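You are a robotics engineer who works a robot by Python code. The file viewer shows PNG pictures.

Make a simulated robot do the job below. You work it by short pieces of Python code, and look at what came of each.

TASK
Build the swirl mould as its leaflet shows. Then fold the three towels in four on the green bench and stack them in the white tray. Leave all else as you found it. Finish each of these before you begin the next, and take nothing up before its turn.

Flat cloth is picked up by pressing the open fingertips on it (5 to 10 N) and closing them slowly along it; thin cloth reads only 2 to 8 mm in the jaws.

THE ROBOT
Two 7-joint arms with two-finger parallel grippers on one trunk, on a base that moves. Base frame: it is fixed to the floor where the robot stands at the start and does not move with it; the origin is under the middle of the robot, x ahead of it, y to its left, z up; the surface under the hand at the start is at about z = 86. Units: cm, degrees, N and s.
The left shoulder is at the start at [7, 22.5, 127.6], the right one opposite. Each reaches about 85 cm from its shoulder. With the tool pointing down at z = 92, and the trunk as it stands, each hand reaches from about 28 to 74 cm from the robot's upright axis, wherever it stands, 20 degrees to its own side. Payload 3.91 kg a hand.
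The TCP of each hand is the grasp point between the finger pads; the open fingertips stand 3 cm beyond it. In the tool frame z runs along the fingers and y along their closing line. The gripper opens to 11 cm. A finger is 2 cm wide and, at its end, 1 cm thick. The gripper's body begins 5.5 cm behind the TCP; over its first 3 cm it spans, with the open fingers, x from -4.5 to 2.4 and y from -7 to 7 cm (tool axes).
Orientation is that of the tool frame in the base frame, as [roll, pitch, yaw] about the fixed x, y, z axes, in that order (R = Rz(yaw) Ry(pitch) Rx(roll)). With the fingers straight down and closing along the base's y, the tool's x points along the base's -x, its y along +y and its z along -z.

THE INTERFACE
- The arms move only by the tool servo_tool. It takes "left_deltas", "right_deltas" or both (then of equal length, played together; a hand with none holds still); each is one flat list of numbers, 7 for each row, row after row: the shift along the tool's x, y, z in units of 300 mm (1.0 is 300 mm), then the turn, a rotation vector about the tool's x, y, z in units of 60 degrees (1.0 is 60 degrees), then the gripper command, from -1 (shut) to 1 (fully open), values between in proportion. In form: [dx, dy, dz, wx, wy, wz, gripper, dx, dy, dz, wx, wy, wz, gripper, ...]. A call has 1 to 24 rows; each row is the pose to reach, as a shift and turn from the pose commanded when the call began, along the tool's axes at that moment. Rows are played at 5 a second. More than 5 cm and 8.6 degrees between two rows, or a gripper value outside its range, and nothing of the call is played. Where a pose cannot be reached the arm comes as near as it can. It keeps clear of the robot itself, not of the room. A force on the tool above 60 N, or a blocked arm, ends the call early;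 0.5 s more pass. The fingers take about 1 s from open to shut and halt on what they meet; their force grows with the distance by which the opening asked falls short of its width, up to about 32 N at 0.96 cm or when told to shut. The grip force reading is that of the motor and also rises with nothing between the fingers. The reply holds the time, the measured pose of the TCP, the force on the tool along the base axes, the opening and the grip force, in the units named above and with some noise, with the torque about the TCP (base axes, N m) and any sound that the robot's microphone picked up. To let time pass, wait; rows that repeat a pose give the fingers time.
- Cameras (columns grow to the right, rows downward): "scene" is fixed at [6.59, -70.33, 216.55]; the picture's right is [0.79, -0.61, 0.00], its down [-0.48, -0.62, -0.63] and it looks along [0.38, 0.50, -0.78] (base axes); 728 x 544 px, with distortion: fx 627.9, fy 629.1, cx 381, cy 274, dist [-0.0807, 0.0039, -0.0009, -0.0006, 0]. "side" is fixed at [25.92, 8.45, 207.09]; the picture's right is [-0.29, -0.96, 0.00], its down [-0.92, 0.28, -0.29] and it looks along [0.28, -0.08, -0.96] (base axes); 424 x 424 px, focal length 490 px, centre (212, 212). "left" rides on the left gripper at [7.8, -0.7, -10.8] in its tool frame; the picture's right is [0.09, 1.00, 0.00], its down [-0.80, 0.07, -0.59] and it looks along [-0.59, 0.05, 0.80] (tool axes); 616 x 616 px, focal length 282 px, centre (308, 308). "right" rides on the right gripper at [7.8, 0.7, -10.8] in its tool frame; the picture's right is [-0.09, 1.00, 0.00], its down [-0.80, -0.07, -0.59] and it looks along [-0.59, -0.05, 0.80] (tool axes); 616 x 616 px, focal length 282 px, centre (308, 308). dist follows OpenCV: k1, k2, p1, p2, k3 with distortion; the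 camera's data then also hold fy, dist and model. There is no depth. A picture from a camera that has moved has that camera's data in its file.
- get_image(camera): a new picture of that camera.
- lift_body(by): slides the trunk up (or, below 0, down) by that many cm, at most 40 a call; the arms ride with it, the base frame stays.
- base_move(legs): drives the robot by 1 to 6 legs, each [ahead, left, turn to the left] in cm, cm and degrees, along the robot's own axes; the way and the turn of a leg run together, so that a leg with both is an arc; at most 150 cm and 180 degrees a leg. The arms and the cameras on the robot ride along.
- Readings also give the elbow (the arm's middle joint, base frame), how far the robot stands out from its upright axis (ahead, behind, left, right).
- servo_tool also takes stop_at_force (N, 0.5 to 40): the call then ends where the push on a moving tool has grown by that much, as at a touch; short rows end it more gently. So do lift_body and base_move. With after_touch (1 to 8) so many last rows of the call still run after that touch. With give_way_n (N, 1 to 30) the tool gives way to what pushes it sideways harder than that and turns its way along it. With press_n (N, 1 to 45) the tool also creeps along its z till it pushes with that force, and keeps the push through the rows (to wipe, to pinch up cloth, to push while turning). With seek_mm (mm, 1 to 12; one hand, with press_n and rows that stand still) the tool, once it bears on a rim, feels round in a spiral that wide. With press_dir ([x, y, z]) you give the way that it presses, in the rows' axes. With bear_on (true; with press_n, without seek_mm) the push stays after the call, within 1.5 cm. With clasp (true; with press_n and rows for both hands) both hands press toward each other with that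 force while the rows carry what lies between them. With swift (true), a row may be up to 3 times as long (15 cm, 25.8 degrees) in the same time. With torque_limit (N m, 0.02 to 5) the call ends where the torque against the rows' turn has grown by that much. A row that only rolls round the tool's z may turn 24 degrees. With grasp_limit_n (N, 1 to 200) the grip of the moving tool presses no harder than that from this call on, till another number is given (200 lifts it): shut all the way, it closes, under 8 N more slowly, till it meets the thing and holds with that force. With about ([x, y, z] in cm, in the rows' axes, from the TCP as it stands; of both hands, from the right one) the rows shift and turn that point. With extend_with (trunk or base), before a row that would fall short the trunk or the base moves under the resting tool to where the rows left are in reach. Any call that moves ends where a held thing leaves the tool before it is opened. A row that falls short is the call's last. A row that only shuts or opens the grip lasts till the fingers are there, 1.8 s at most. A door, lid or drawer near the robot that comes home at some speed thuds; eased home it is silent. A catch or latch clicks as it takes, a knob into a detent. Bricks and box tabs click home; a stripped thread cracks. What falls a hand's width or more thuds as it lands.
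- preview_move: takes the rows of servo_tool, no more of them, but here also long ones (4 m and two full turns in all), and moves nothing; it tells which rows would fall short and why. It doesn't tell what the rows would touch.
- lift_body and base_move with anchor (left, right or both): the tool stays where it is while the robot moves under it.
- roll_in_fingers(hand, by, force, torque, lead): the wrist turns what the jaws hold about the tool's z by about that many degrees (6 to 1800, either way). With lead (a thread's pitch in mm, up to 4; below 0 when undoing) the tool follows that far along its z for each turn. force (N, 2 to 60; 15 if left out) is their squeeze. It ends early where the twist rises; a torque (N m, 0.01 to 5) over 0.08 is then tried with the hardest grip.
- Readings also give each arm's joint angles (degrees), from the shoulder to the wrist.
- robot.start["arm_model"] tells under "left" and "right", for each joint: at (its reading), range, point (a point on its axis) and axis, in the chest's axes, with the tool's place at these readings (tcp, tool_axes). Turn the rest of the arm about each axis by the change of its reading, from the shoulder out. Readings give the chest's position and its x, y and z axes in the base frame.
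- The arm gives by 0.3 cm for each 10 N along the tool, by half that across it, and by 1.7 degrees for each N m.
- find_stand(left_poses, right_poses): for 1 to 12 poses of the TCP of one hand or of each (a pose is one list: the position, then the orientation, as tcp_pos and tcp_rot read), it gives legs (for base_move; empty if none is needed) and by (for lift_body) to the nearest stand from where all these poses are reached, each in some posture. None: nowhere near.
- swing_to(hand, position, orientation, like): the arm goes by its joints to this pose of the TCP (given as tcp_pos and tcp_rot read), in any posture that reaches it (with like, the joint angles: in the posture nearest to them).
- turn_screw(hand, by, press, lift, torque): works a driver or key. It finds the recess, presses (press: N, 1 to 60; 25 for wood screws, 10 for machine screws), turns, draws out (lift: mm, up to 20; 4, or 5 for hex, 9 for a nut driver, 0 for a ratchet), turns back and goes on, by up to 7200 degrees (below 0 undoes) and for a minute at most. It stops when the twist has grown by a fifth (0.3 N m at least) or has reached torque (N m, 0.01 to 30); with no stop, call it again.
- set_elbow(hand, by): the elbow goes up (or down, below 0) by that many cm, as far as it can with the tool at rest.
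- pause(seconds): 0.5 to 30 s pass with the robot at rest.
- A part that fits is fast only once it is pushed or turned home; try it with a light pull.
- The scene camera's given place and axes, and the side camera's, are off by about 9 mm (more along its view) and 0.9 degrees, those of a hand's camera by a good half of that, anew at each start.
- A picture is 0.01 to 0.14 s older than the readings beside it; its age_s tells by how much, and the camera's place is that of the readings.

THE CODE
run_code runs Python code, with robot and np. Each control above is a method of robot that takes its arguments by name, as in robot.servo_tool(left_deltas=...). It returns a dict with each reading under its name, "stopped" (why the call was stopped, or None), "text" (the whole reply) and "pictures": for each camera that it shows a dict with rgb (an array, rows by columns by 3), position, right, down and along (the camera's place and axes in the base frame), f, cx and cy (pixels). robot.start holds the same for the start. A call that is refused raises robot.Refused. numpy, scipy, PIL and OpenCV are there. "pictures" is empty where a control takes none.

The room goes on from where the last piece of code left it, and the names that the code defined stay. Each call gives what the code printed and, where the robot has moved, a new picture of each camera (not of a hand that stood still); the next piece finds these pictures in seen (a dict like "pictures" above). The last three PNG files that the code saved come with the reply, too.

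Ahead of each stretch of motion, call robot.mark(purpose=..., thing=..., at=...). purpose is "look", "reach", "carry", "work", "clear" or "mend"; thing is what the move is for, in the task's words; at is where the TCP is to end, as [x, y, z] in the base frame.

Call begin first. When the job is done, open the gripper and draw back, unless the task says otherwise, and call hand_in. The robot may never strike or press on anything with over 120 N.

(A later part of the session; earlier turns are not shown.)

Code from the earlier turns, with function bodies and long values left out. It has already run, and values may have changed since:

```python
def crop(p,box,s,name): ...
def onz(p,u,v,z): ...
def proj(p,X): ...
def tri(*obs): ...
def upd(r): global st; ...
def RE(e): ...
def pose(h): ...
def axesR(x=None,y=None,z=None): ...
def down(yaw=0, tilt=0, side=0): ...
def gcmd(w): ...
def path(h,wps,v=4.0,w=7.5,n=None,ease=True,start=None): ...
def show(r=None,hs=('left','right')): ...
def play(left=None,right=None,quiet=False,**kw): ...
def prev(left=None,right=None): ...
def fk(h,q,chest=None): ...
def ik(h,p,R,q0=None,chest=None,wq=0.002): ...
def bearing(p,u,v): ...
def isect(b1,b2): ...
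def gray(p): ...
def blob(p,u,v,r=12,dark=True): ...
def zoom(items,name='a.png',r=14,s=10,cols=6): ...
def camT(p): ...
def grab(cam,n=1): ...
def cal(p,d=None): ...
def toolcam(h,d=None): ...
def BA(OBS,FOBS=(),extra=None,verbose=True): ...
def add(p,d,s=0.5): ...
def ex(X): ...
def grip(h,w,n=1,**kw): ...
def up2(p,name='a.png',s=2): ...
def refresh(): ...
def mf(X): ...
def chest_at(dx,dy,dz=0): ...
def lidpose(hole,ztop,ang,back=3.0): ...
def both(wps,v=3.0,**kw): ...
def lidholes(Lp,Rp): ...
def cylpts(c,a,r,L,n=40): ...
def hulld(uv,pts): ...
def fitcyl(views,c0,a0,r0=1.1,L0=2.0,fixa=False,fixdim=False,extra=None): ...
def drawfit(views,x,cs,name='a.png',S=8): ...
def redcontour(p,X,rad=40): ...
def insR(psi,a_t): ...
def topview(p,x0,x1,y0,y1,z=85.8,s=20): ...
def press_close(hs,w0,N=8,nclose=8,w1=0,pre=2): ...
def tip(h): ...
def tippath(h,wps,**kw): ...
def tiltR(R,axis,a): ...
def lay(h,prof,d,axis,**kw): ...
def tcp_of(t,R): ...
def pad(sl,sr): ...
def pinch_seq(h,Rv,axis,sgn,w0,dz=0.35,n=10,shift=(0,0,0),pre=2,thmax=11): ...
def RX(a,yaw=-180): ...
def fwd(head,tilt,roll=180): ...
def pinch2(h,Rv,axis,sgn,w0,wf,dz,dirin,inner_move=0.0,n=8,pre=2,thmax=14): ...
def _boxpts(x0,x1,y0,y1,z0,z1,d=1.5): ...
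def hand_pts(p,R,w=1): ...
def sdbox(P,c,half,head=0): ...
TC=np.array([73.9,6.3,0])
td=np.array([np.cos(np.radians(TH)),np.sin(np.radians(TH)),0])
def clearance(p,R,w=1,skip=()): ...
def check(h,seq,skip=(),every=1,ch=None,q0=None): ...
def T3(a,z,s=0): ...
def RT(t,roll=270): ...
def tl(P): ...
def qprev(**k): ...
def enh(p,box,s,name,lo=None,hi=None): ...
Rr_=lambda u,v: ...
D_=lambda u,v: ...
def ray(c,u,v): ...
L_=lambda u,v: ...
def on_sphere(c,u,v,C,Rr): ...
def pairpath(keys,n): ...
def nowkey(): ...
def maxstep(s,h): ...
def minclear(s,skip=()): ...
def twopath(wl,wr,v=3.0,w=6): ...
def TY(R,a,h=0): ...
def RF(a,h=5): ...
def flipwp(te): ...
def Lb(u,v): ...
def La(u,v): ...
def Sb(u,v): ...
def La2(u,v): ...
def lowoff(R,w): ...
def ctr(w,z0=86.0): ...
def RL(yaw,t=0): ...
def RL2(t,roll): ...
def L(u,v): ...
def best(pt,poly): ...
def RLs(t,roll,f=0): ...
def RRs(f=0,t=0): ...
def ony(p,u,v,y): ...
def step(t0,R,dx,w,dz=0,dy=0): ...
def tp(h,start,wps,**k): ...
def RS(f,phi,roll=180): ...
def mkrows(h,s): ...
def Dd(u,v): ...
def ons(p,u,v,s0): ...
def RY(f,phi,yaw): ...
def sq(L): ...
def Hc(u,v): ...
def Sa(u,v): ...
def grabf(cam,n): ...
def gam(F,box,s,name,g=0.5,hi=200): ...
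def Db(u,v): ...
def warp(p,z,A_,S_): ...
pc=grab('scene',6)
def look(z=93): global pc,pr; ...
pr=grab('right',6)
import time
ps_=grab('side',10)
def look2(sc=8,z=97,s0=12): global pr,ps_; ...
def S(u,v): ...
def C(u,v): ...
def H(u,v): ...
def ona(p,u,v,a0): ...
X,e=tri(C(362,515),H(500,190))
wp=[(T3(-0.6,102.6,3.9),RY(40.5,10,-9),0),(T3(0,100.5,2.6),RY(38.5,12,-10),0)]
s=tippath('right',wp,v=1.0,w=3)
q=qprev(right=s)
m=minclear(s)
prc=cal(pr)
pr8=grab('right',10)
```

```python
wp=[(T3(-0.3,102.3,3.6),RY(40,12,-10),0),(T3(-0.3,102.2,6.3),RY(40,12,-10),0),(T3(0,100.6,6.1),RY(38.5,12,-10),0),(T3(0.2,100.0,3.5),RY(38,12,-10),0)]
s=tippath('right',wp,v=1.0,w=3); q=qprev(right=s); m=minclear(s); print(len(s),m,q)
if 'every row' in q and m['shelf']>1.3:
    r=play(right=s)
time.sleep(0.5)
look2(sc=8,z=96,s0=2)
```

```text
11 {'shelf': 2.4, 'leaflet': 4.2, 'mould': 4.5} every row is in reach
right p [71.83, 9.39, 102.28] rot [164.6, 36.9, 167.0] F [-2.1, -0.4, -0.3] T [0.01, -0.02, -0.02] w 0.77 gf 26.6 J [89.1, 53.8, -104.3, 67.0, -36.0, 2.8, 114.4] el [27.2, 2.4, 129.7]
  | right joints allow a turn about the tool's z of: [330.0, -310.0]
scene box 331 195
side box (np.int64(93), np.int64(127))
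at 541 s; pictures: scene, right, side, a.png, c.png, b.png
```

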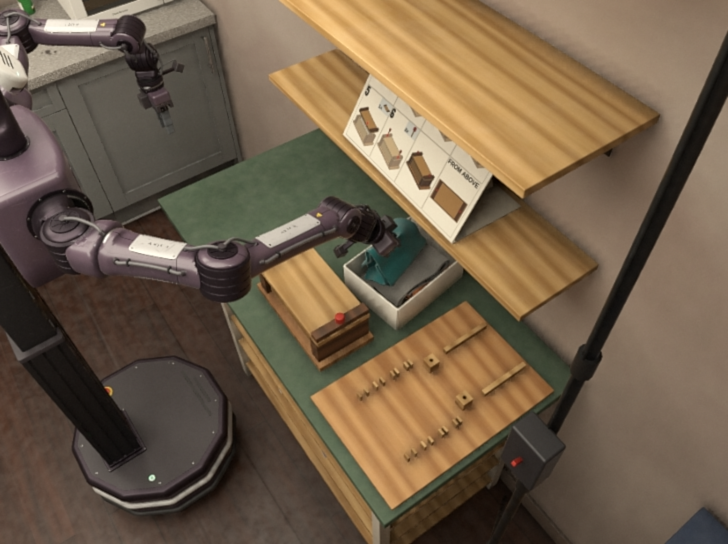

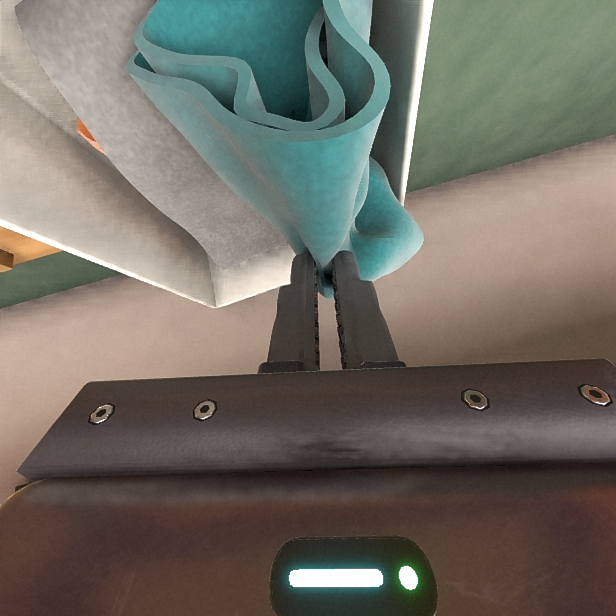

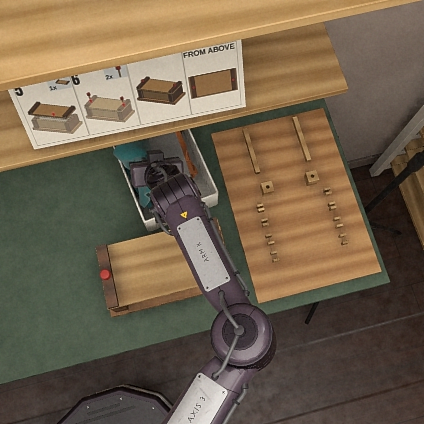

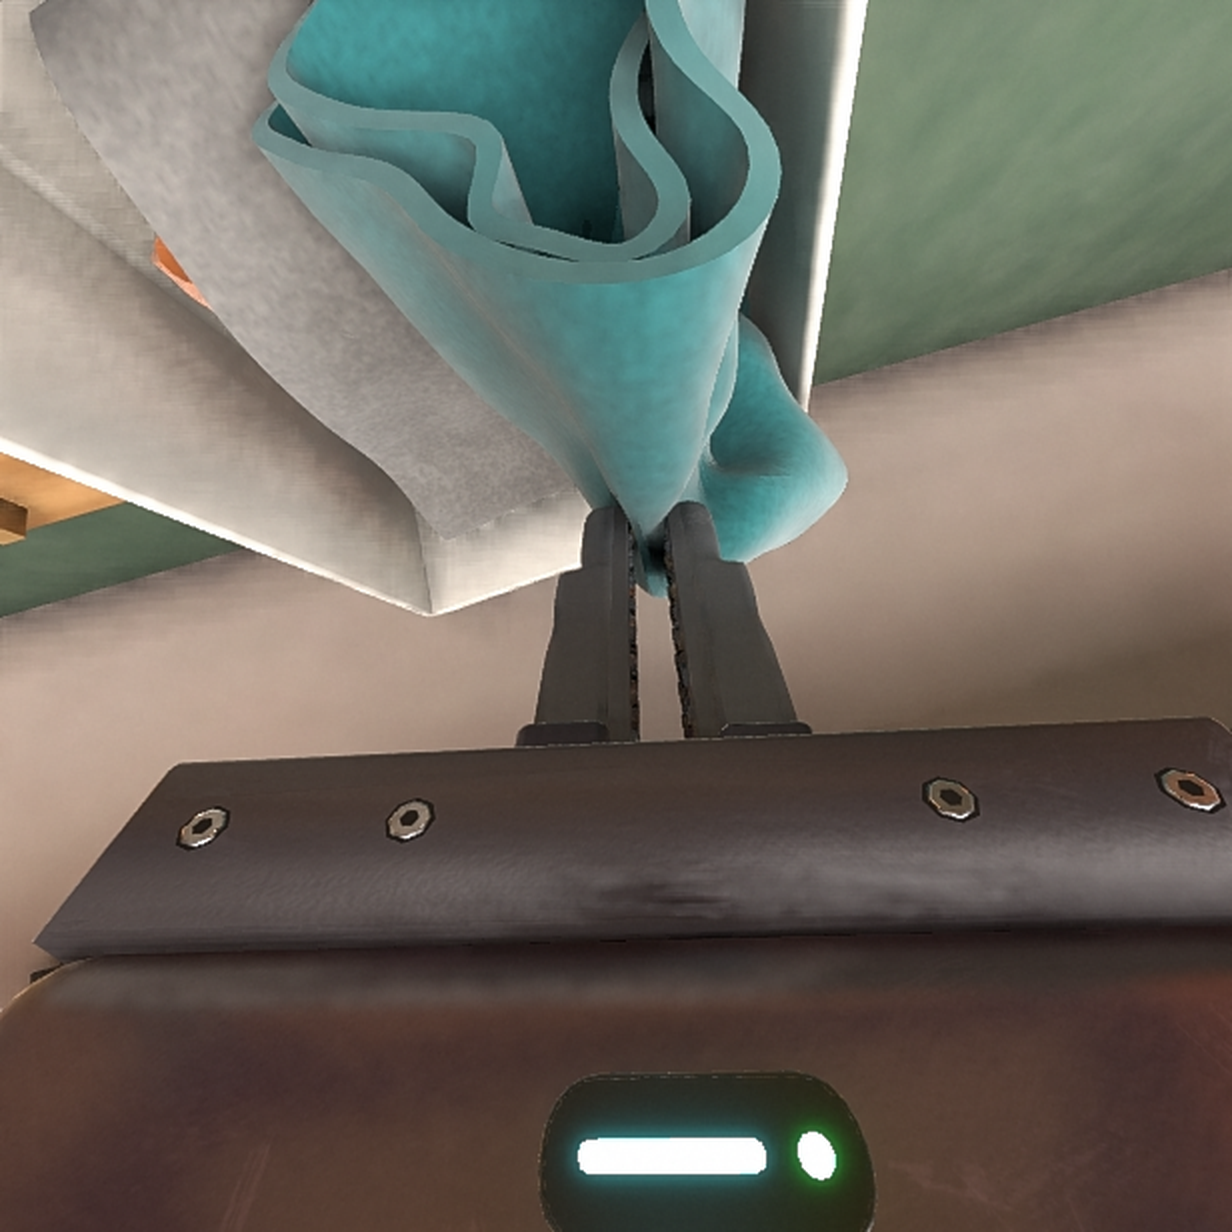

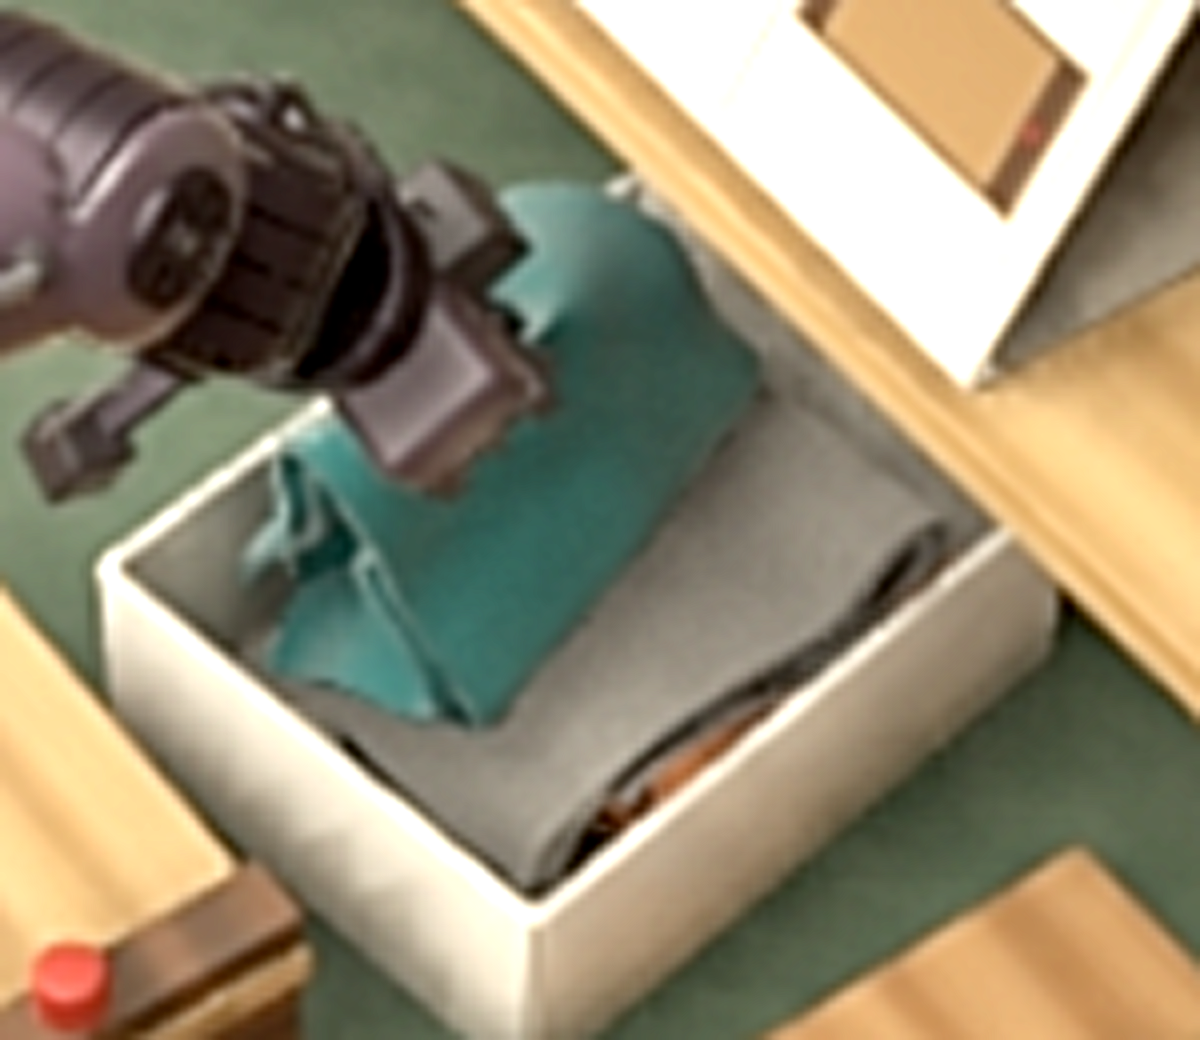

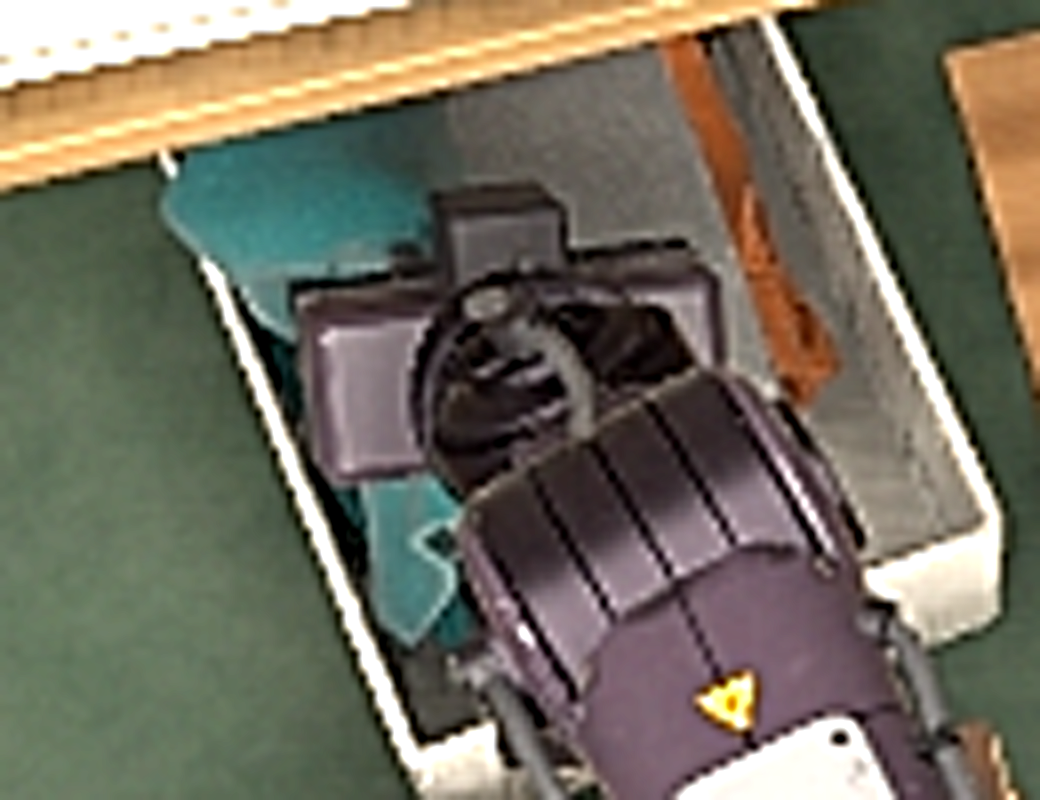

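```python
wp=[(T3(0.4,98.6,0.7),RY(36.5,10,-10),0),(T3(0.6,96.7,-1.5),RY(34.5,7,-10),0),(T3(0.7,95.3,-2.6),RY(33,4,-9),0)]
s=tippath('right',wp,v=1.1,w=3); q=qprev(right=s); m=minclear(s); print(len(s),m,q)
if 'every row' in q and m['shelf']>1.3:
    r=play(right=s)
time.sleep(0.5)
look2(sc=8,z=96,s0=2)
```

```text
9 {'shelf': 2.1, 'leaflet': 4.1, 'mould': 2.0, 'trayR': 4.7} every row is in reach
right p [73.28, 3.72, 97.83] rot [175.3, 32.7, 174.7] F [-2.0, 0.1, 1.2] T [0.15, -0.08, 0.1] w 0.75 gf 26.2 J [86.5, 43.5, -110.8, 45.9, -37.3, 10.9, 106.3] el [30.9, 6.2, 128.6]
  | right joints allow a turn about the tool's z of: [330.0, -300.0]
scene box 331 195
side box (np.int64(93), np.int64(127))
at 543 s; pictures: scene, right, side, a.png, c.png, b.png
```

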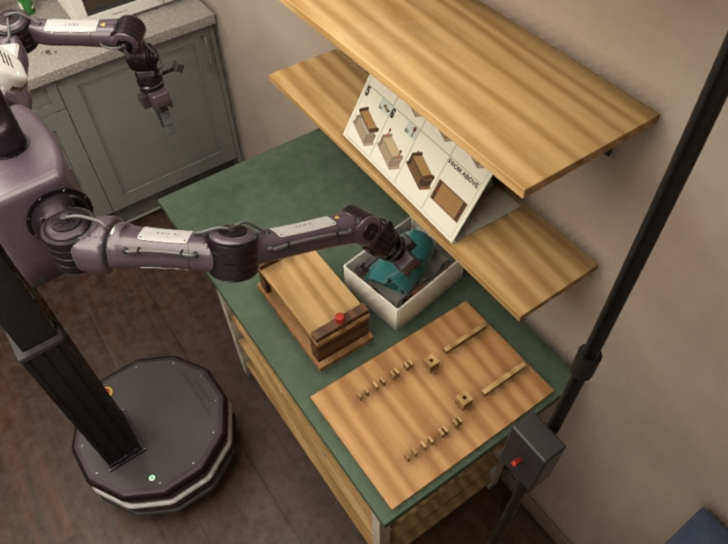

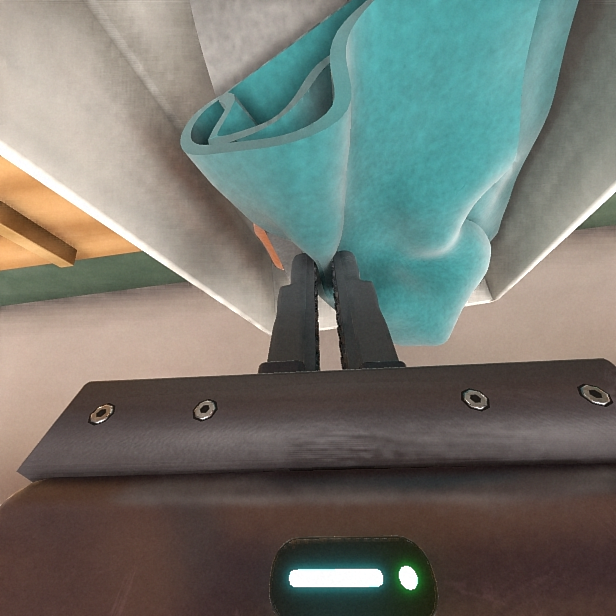

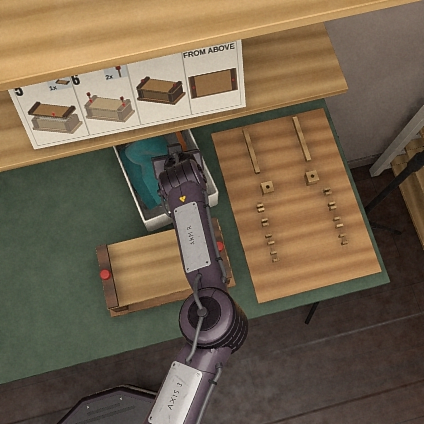

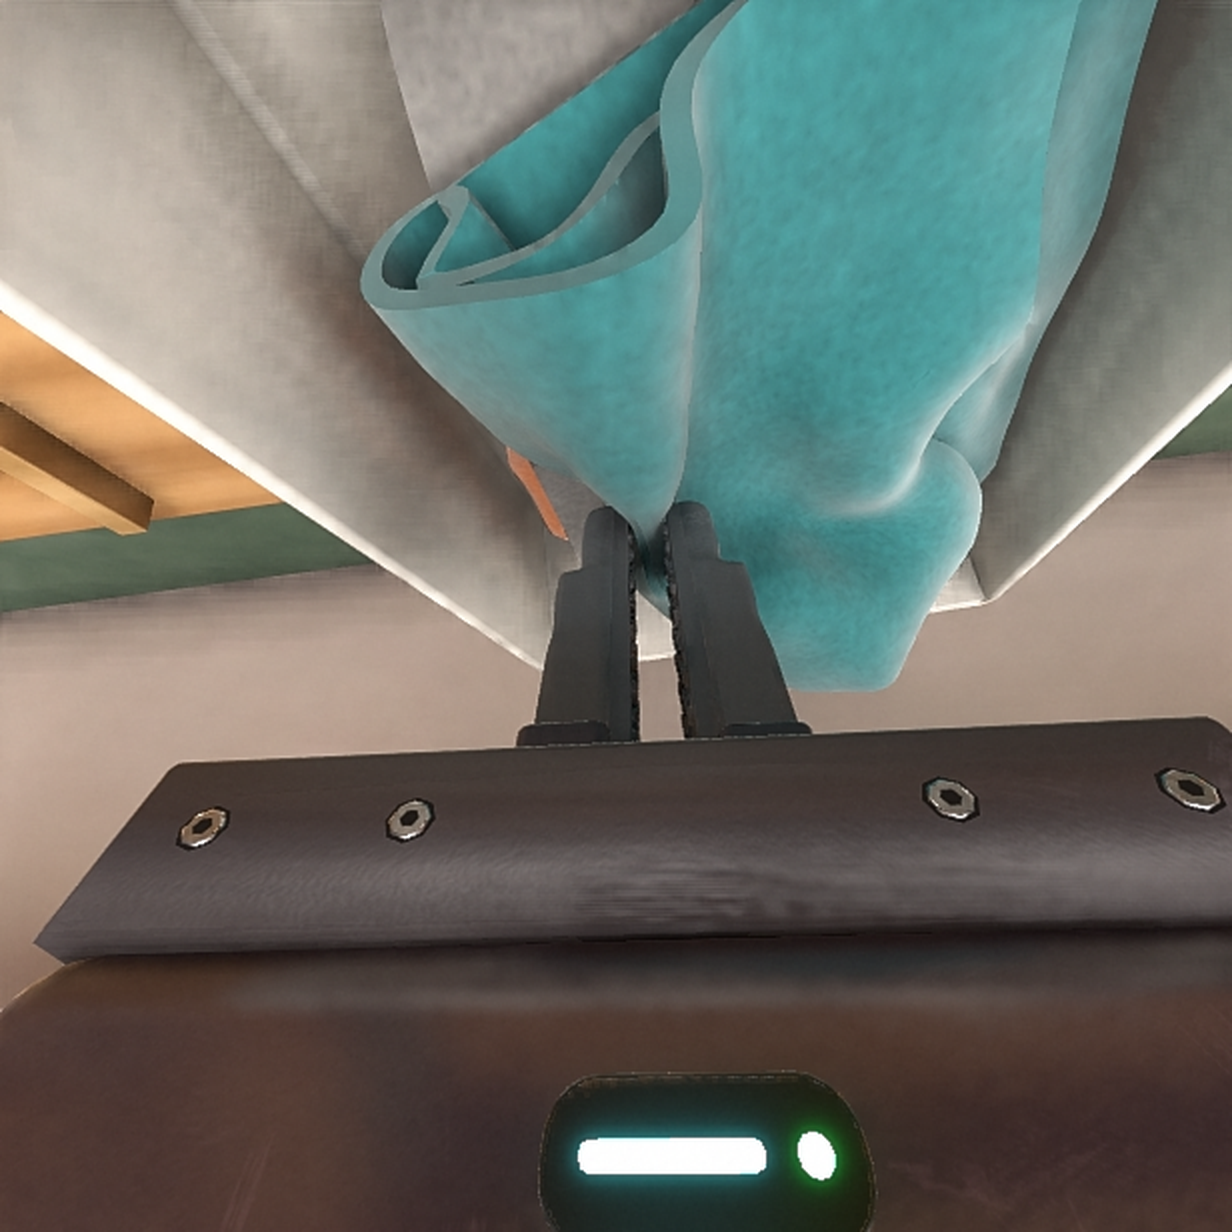

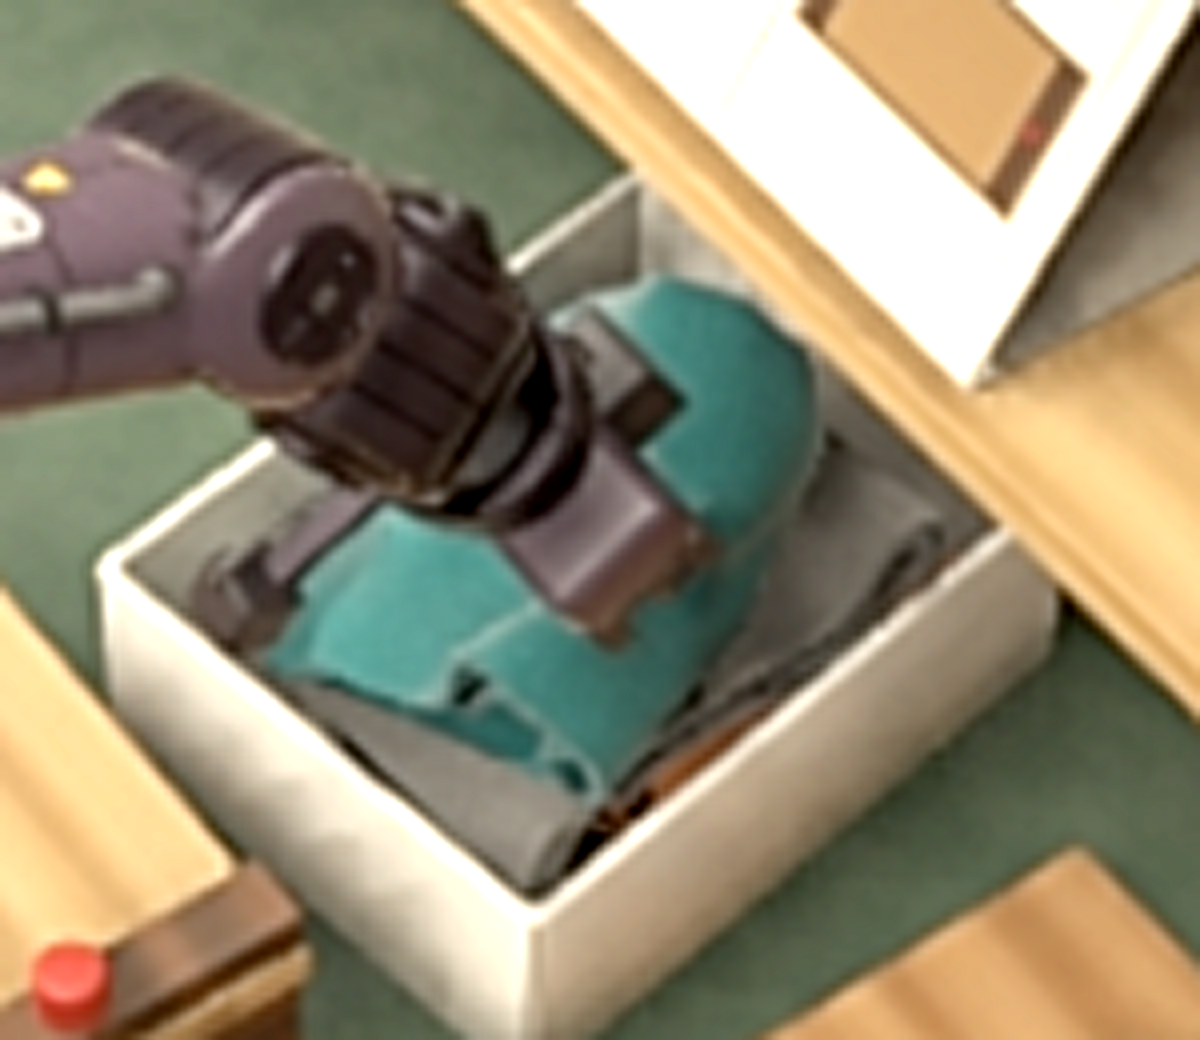

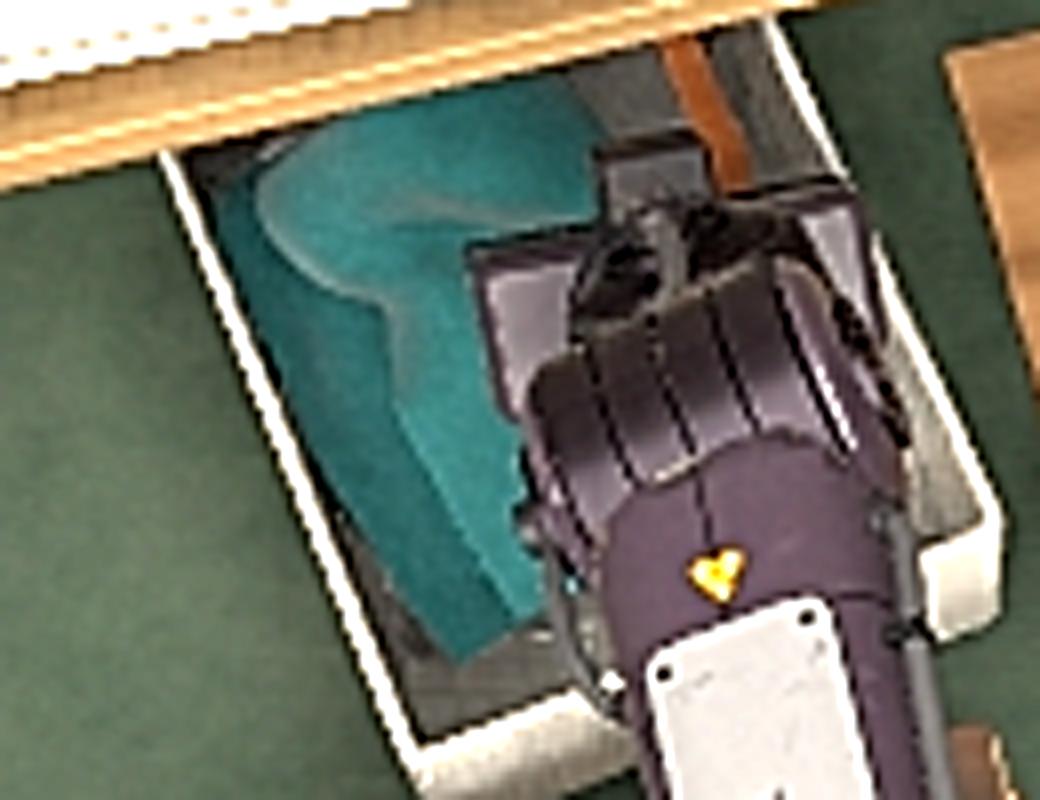

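```python
L=[(0.7,95.1,-2.8,33,3,-10,1.8),(0.7,95.0,-3.05,33,2,-11,2.5),(0.7,95.1,-3.4,33,1,-11,3.0),(0.7,95.4,-3.8,33.5,0,-11,3.3),(0.6,95.9,-4.2,34.2,-1,-10,3.4),(0.4,96.7,-4.4,35,-2,-9,3.4),(0.0,97.7,-4.3,36,-2,-8,3.4),(-0.4,98.5,-4.0,36.5,-2,-7,3.4)]
s=sq(L); q=qprev(right=s); m=minclear(s); print(len(s),m,q)
if 'every row' in q and m['shelf']>1.3:
    r=play(right=s)
time.sleep(0.8)
look2(sc=8,z=96,s0=2)
```

```text
8 {'shelf': 2.1, 'leaflet': 4.0, 'mould': 1.8, 'trayR': 2.3} every row is in reach
right p [72.07, 2.36, 100.97] rot [-177.4, 36.6, -178.8] F [-1.5, -2.1, 0.4] T [0.37, 0.0, 0.02] w 3.28 gf 0.1 J [91.0, 51.0, -111.3, 57.8, -36.7, 2.4, 102.1] el [28.3, 3.3, 130.3]
  | right joints allow a turn about the tool's z of: [340.0, -290.0]
scene box 331 195
side box (np.int64(93), np.int64(127))
at 545 s; pictures: scene, right, side, a.png, c.png, b.png
```

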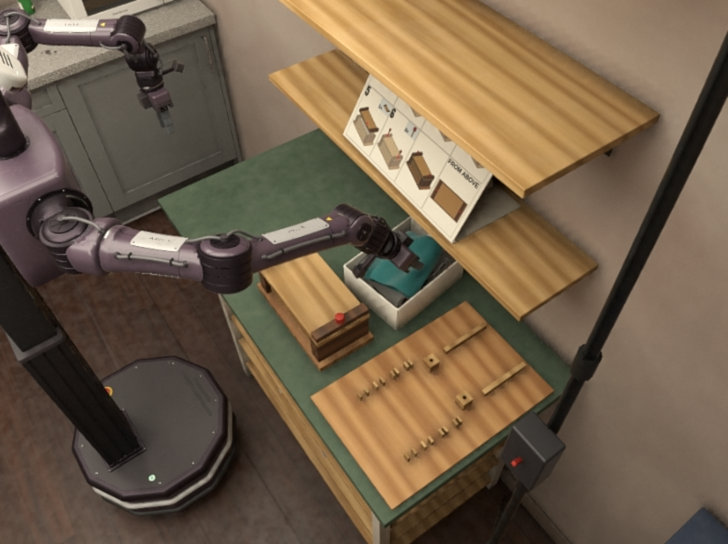

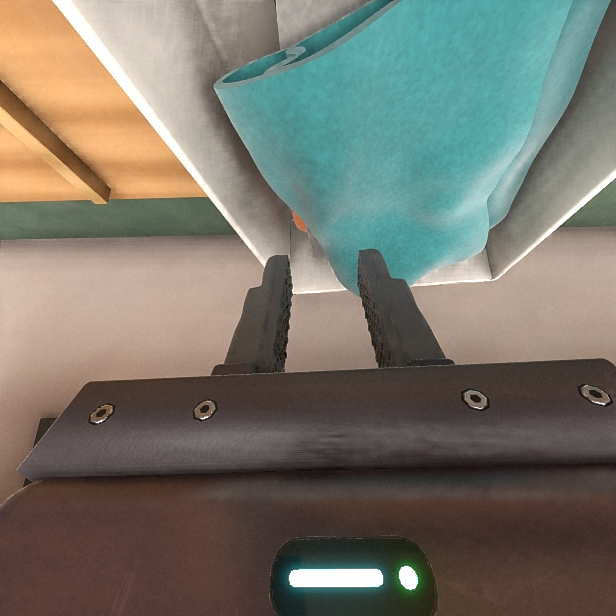

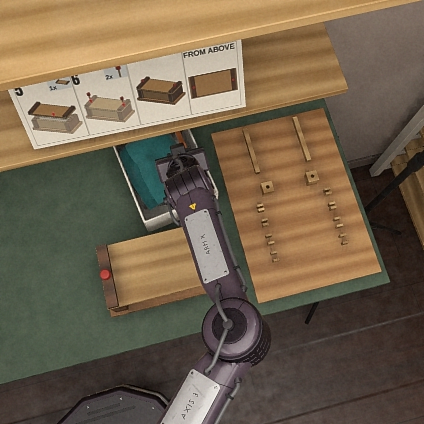

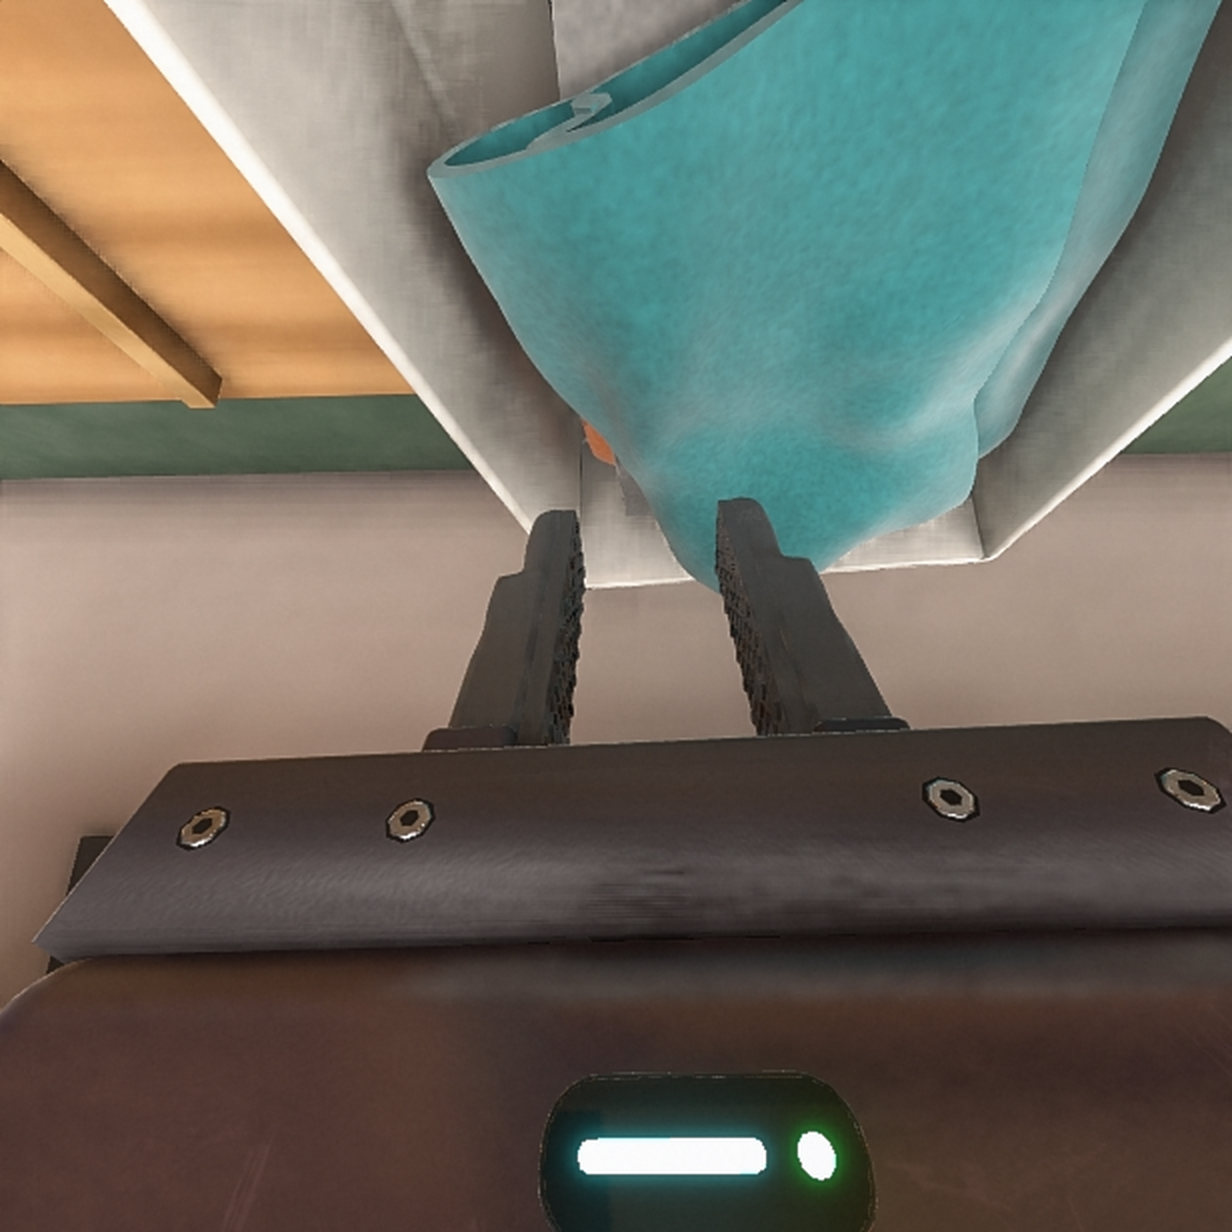

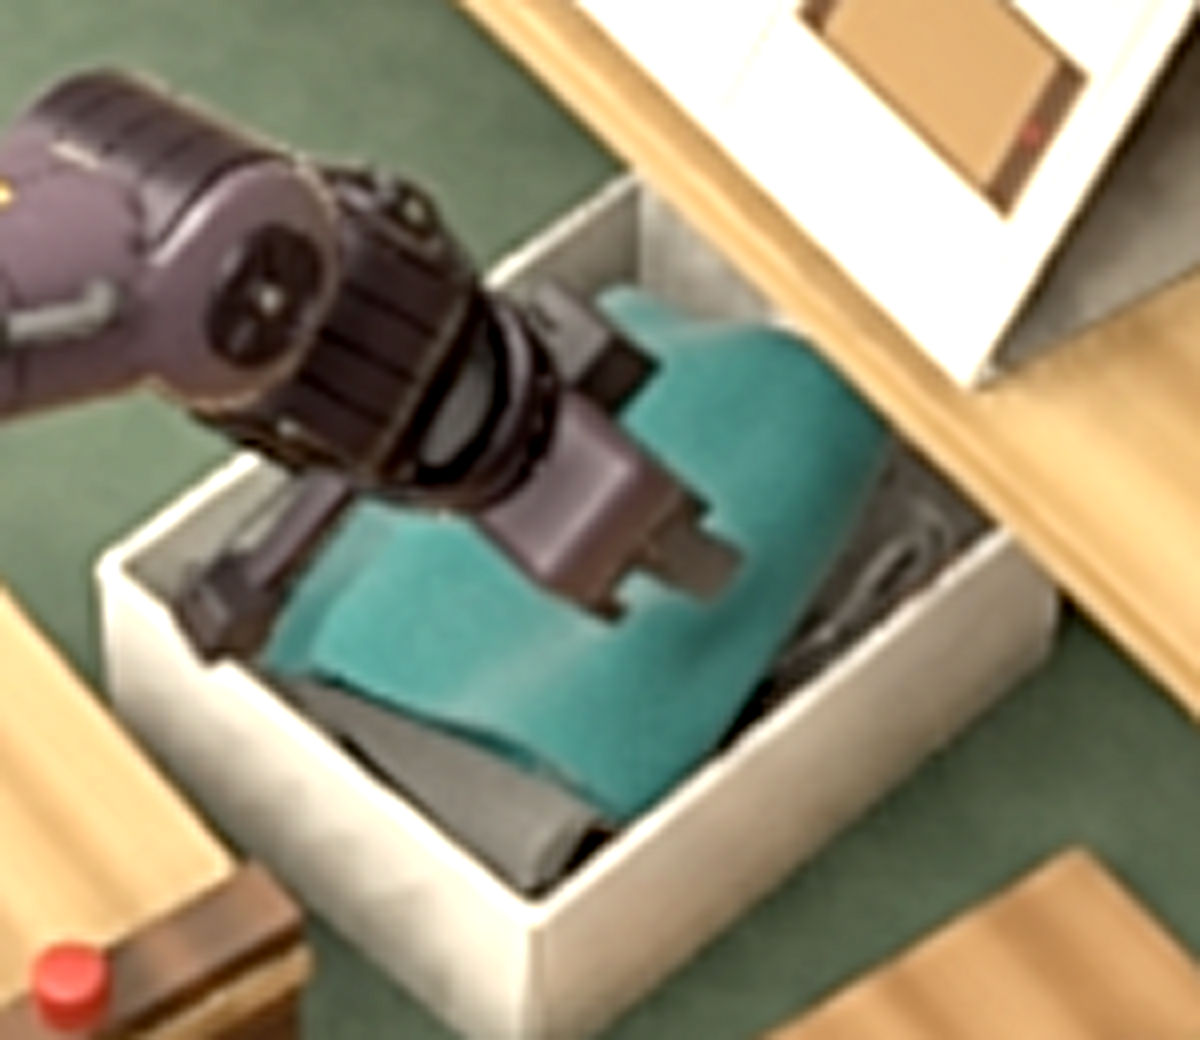

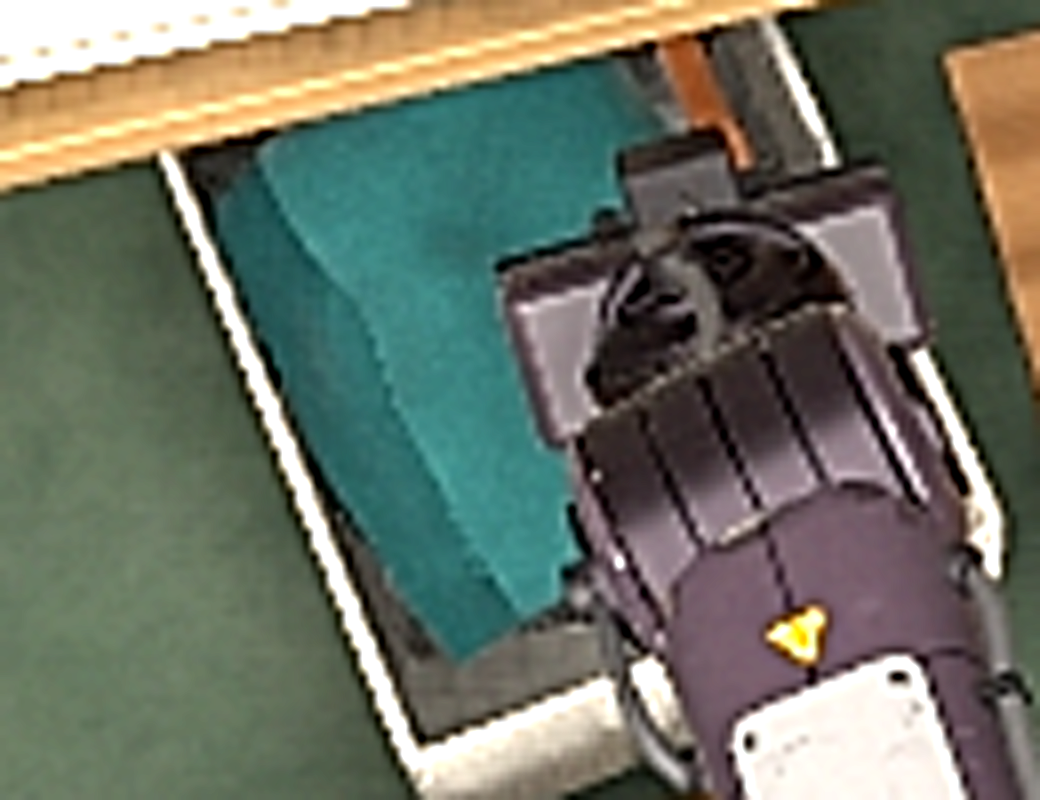

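```python
pcc=cal(pc); prc=cal(pr); psc=cal(ps_)
print('bulge',[ona(*H(735,598),a0) for a0 in (5,6.5,8)])
print('bulge scene',[ona(*C(770,325),a0) for a0 in (5,6.5,8)])
X,e=tri(S(518,615),C(312,668)); print('top near',tl(X),e)
X,e=tri(S(460,660),C(262,668)); print('low near',tl(X),e)
X,e=tri(S(258,150),H(972,500)); print('top far',tl(X),e)
X,e=tri(S(215,205),H(990,455)); print('low far',tl(X),e)
X,e=tri(C(622,822),H(432,175)); print('crease near',tl(X),e)
for z in (92,93): print(z,[tl(onz(*S(u,v),z)) for u,v in [(518,615),(460,660),(258,150),(215,205),(370,340),(290,400)]])
pr8=grab('right',10); enh(pr8,(200,0,420,110),6,'a.png')
```

```text
bulge [array([ 5. , -1.8, 98.3]), array([ 6.5, -1.8, 97.9]), array([ 8. , -1.7, 97.4])]
bulge scene [array([  5. ,  -2.3, 102.4]), array([  6.5,  -1.1, 100.3]), array([ 8. ,  0.1, 98.2])]
top near [-7.5  4.9 90.1] [0.21, 0.21]
low near [-7.6  7.1 88.2] [0.27, 0.27]
top far [ 8.8  7.3 93.8] [0.39, 0.39]
low far [ 8.9  8.8 91.6] [0.07, 0.07]
crease near [-6.3 -7.5 92.7] [0.16, 0.16]
92 [array([-7.9,  4.9, 92. ]), array([-8.6,  7.1, 92. ]), array([ 9.9,  6.9, 92. ]), array([ 8.7,  8.9, 92. ]), array([ 2.4,  5.9, 92. ]), array([ 1.5,  8.9, 92. ])]
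93 [array([-8.3,  4.9, 93. ]), array([-8.9,  7.1, 93. ]), array([ 9.4,  6.9, 93. ]), array([ 8.2,  8.8, 93. ]), array([ 2. ,  5.9, 93. ]), array([ 1.1,  8.9, 93. ])]
at 545 s; pictures: a.png
```

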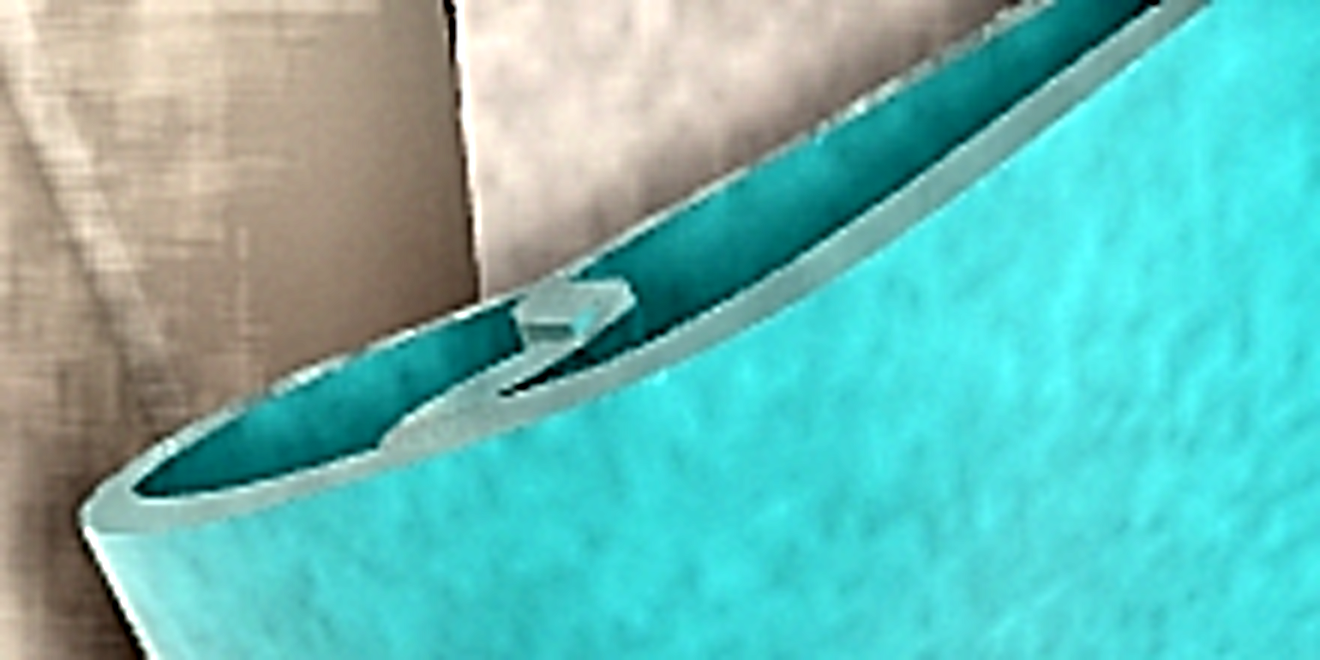

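```python
for a0,z,s_,f,phi,yw in [(6.5,99.3,-1.5,47,0,0),(6.5,99.3,-1.5,50,0,0),(6.8,96.5,-2,46,0,0),(7,93.5,-2.6,44,0,0),(7,93.5,-2.6,46,0,0),(7,93.5,-4,44,0,0),(3,99.5,-2.5,43,0,0)]:
    Rq=RY(f,phi,yw); print((a0,z,s_,f,phi,yw),{k:round(float(v),1) for k,v in clearance(tcp_of(T3(a0,z,s_),Rq),Rq,1.5).items() if v<5})
wp=[(T3(3,99.6,-2.6),RY(43,0,-2),2),(T3(6.3,99.2,-1.5),RY(48,0,0),1.3),(T3(6.9,96.5,-1.9),RY(46.5,0,0),1.3),(T3(7,93.6,-2.7),RY(44.5,0,0),1.3)]
s=tippath('right',wp,v=1.3,w=4); q=qprev(right=s); m=minclear(s); print(len(s),m,q)
```

```text
(6.5, 99.3, -1.5, 47, 0, 0) {'shelf': 0.4, 'leaflet': 2.5}
(6.5, 99.3, -1.5, 50, 0, 0) {'shelf': 1.5, 'leaflet': 3.6, 'mould': 4.7, 'trayN': 4.7}
(6.8, 96.5, -2, 46, 0, 0) {'shelf': 1.7, 'leaflet': 3.9, 'mould': 4.2, 'trayN': 3.4, 'trayF': 4.7}
(7, 93.5, -2.6, 44, 0, 0) {'shelf': 2.9, 'leaflet': 4.9, 'mould': 4.0, 'trayN': 1.9, 'trayF': 3.9, 'trayR': 2.8}
(7, 93.5, -2.6, 46, 0, 0) {'shelf': 3.7, 'mould': 3.8, 'trayN': 1.4, 'trayF': 4.0, 'trayR': 2.5}
(7, 93.5, -4, 44, 0, 0) {'shelf': 2.8, 'leaflet': 4.8, 'mould': 4.1, 'trayN': 1.9, 'trayF': 3.9, 'trayR': 2.2}
(3, 99.5, -2.5, 43, 0, 0) {'shelf': 1.2, 'leaflet': 3.3, 'mould': 4.3}
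12 {'shelf': 0.9, 'leaflet': 2.8, 'mould': 3.9, 'trayN': 1.9, 'trayF': 3.9, 'trayR': 2.8} every row is in reach
at 545 s; pictures: scene, side
```

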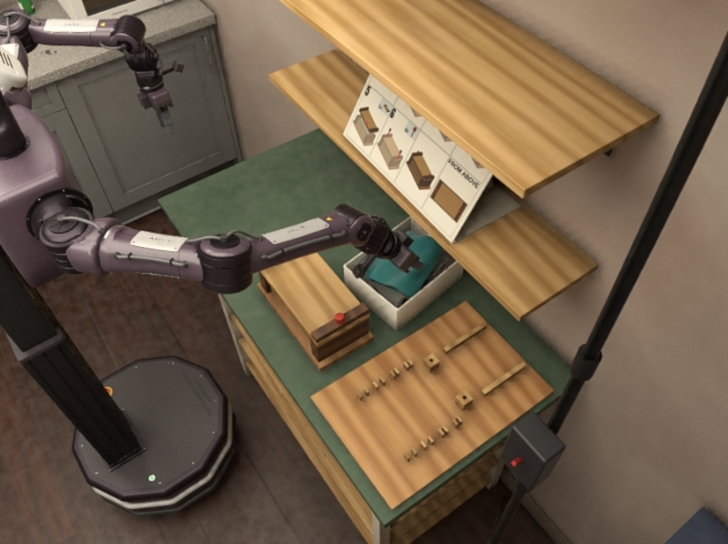

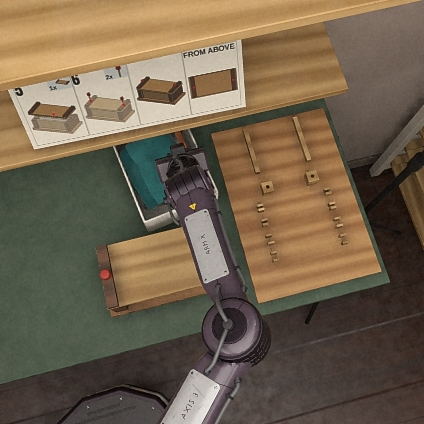

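```python
wp=[(T3(2.5,99.2,-2.8),RY(45.5,0,-3),2),(T3(6.1,98.8,-1.4),RY(51.5,0,0),1.3),(T3(6.9,96.4,-1.8),RY(48,0,0),1.3),(T3(7,93.6,-2.8),RY(44.5,0,0),1.3)]
robot.mark(purpose='work',thing='teal towel',at=[float(x) for x in tcp_of(wp[-1][0],wp[-1][1]).round(1)])
s=tippath('right',wp,v=1.3,w=4); q=qprev(right=s); m=minclear(s); print(len(s),m,q)
if 'every row' in q and m['shelf']>1.5:
    r=play(right=s,stop_at_force=8)
print(tl(tip('right')))
look2(sc=8,z=96,s0=2)
```

```text
12 {'shelf': 2.4, 'leaflet': 4.3, 'mould': 3.3, 'trayN': 1.9, 'trayF': 3.9, 'trayR': 2.8} every row is in reach
right p [79.4, 4.0, 95.61] rot [-179.8, 44.3, -173.2] F [-1.7, -1.2, 1.7] T [0.11, 0.07, 0.19] w 1.33 gf 0.1 J [75.3, 27.2, -112.7, 15.1, -18.8, 24.5, 99.6] el [34.4, 13.4, 123.0]
  | right joints allow a turn about the tool's z of: [80.0, -300.0]
[ 7.3 -2.9 93.5]
scene box 331 195
side box (np.int64(93), np.int64(127))
at 551 s; pictures: scene, right, side, a.png, c.png, b.png
```

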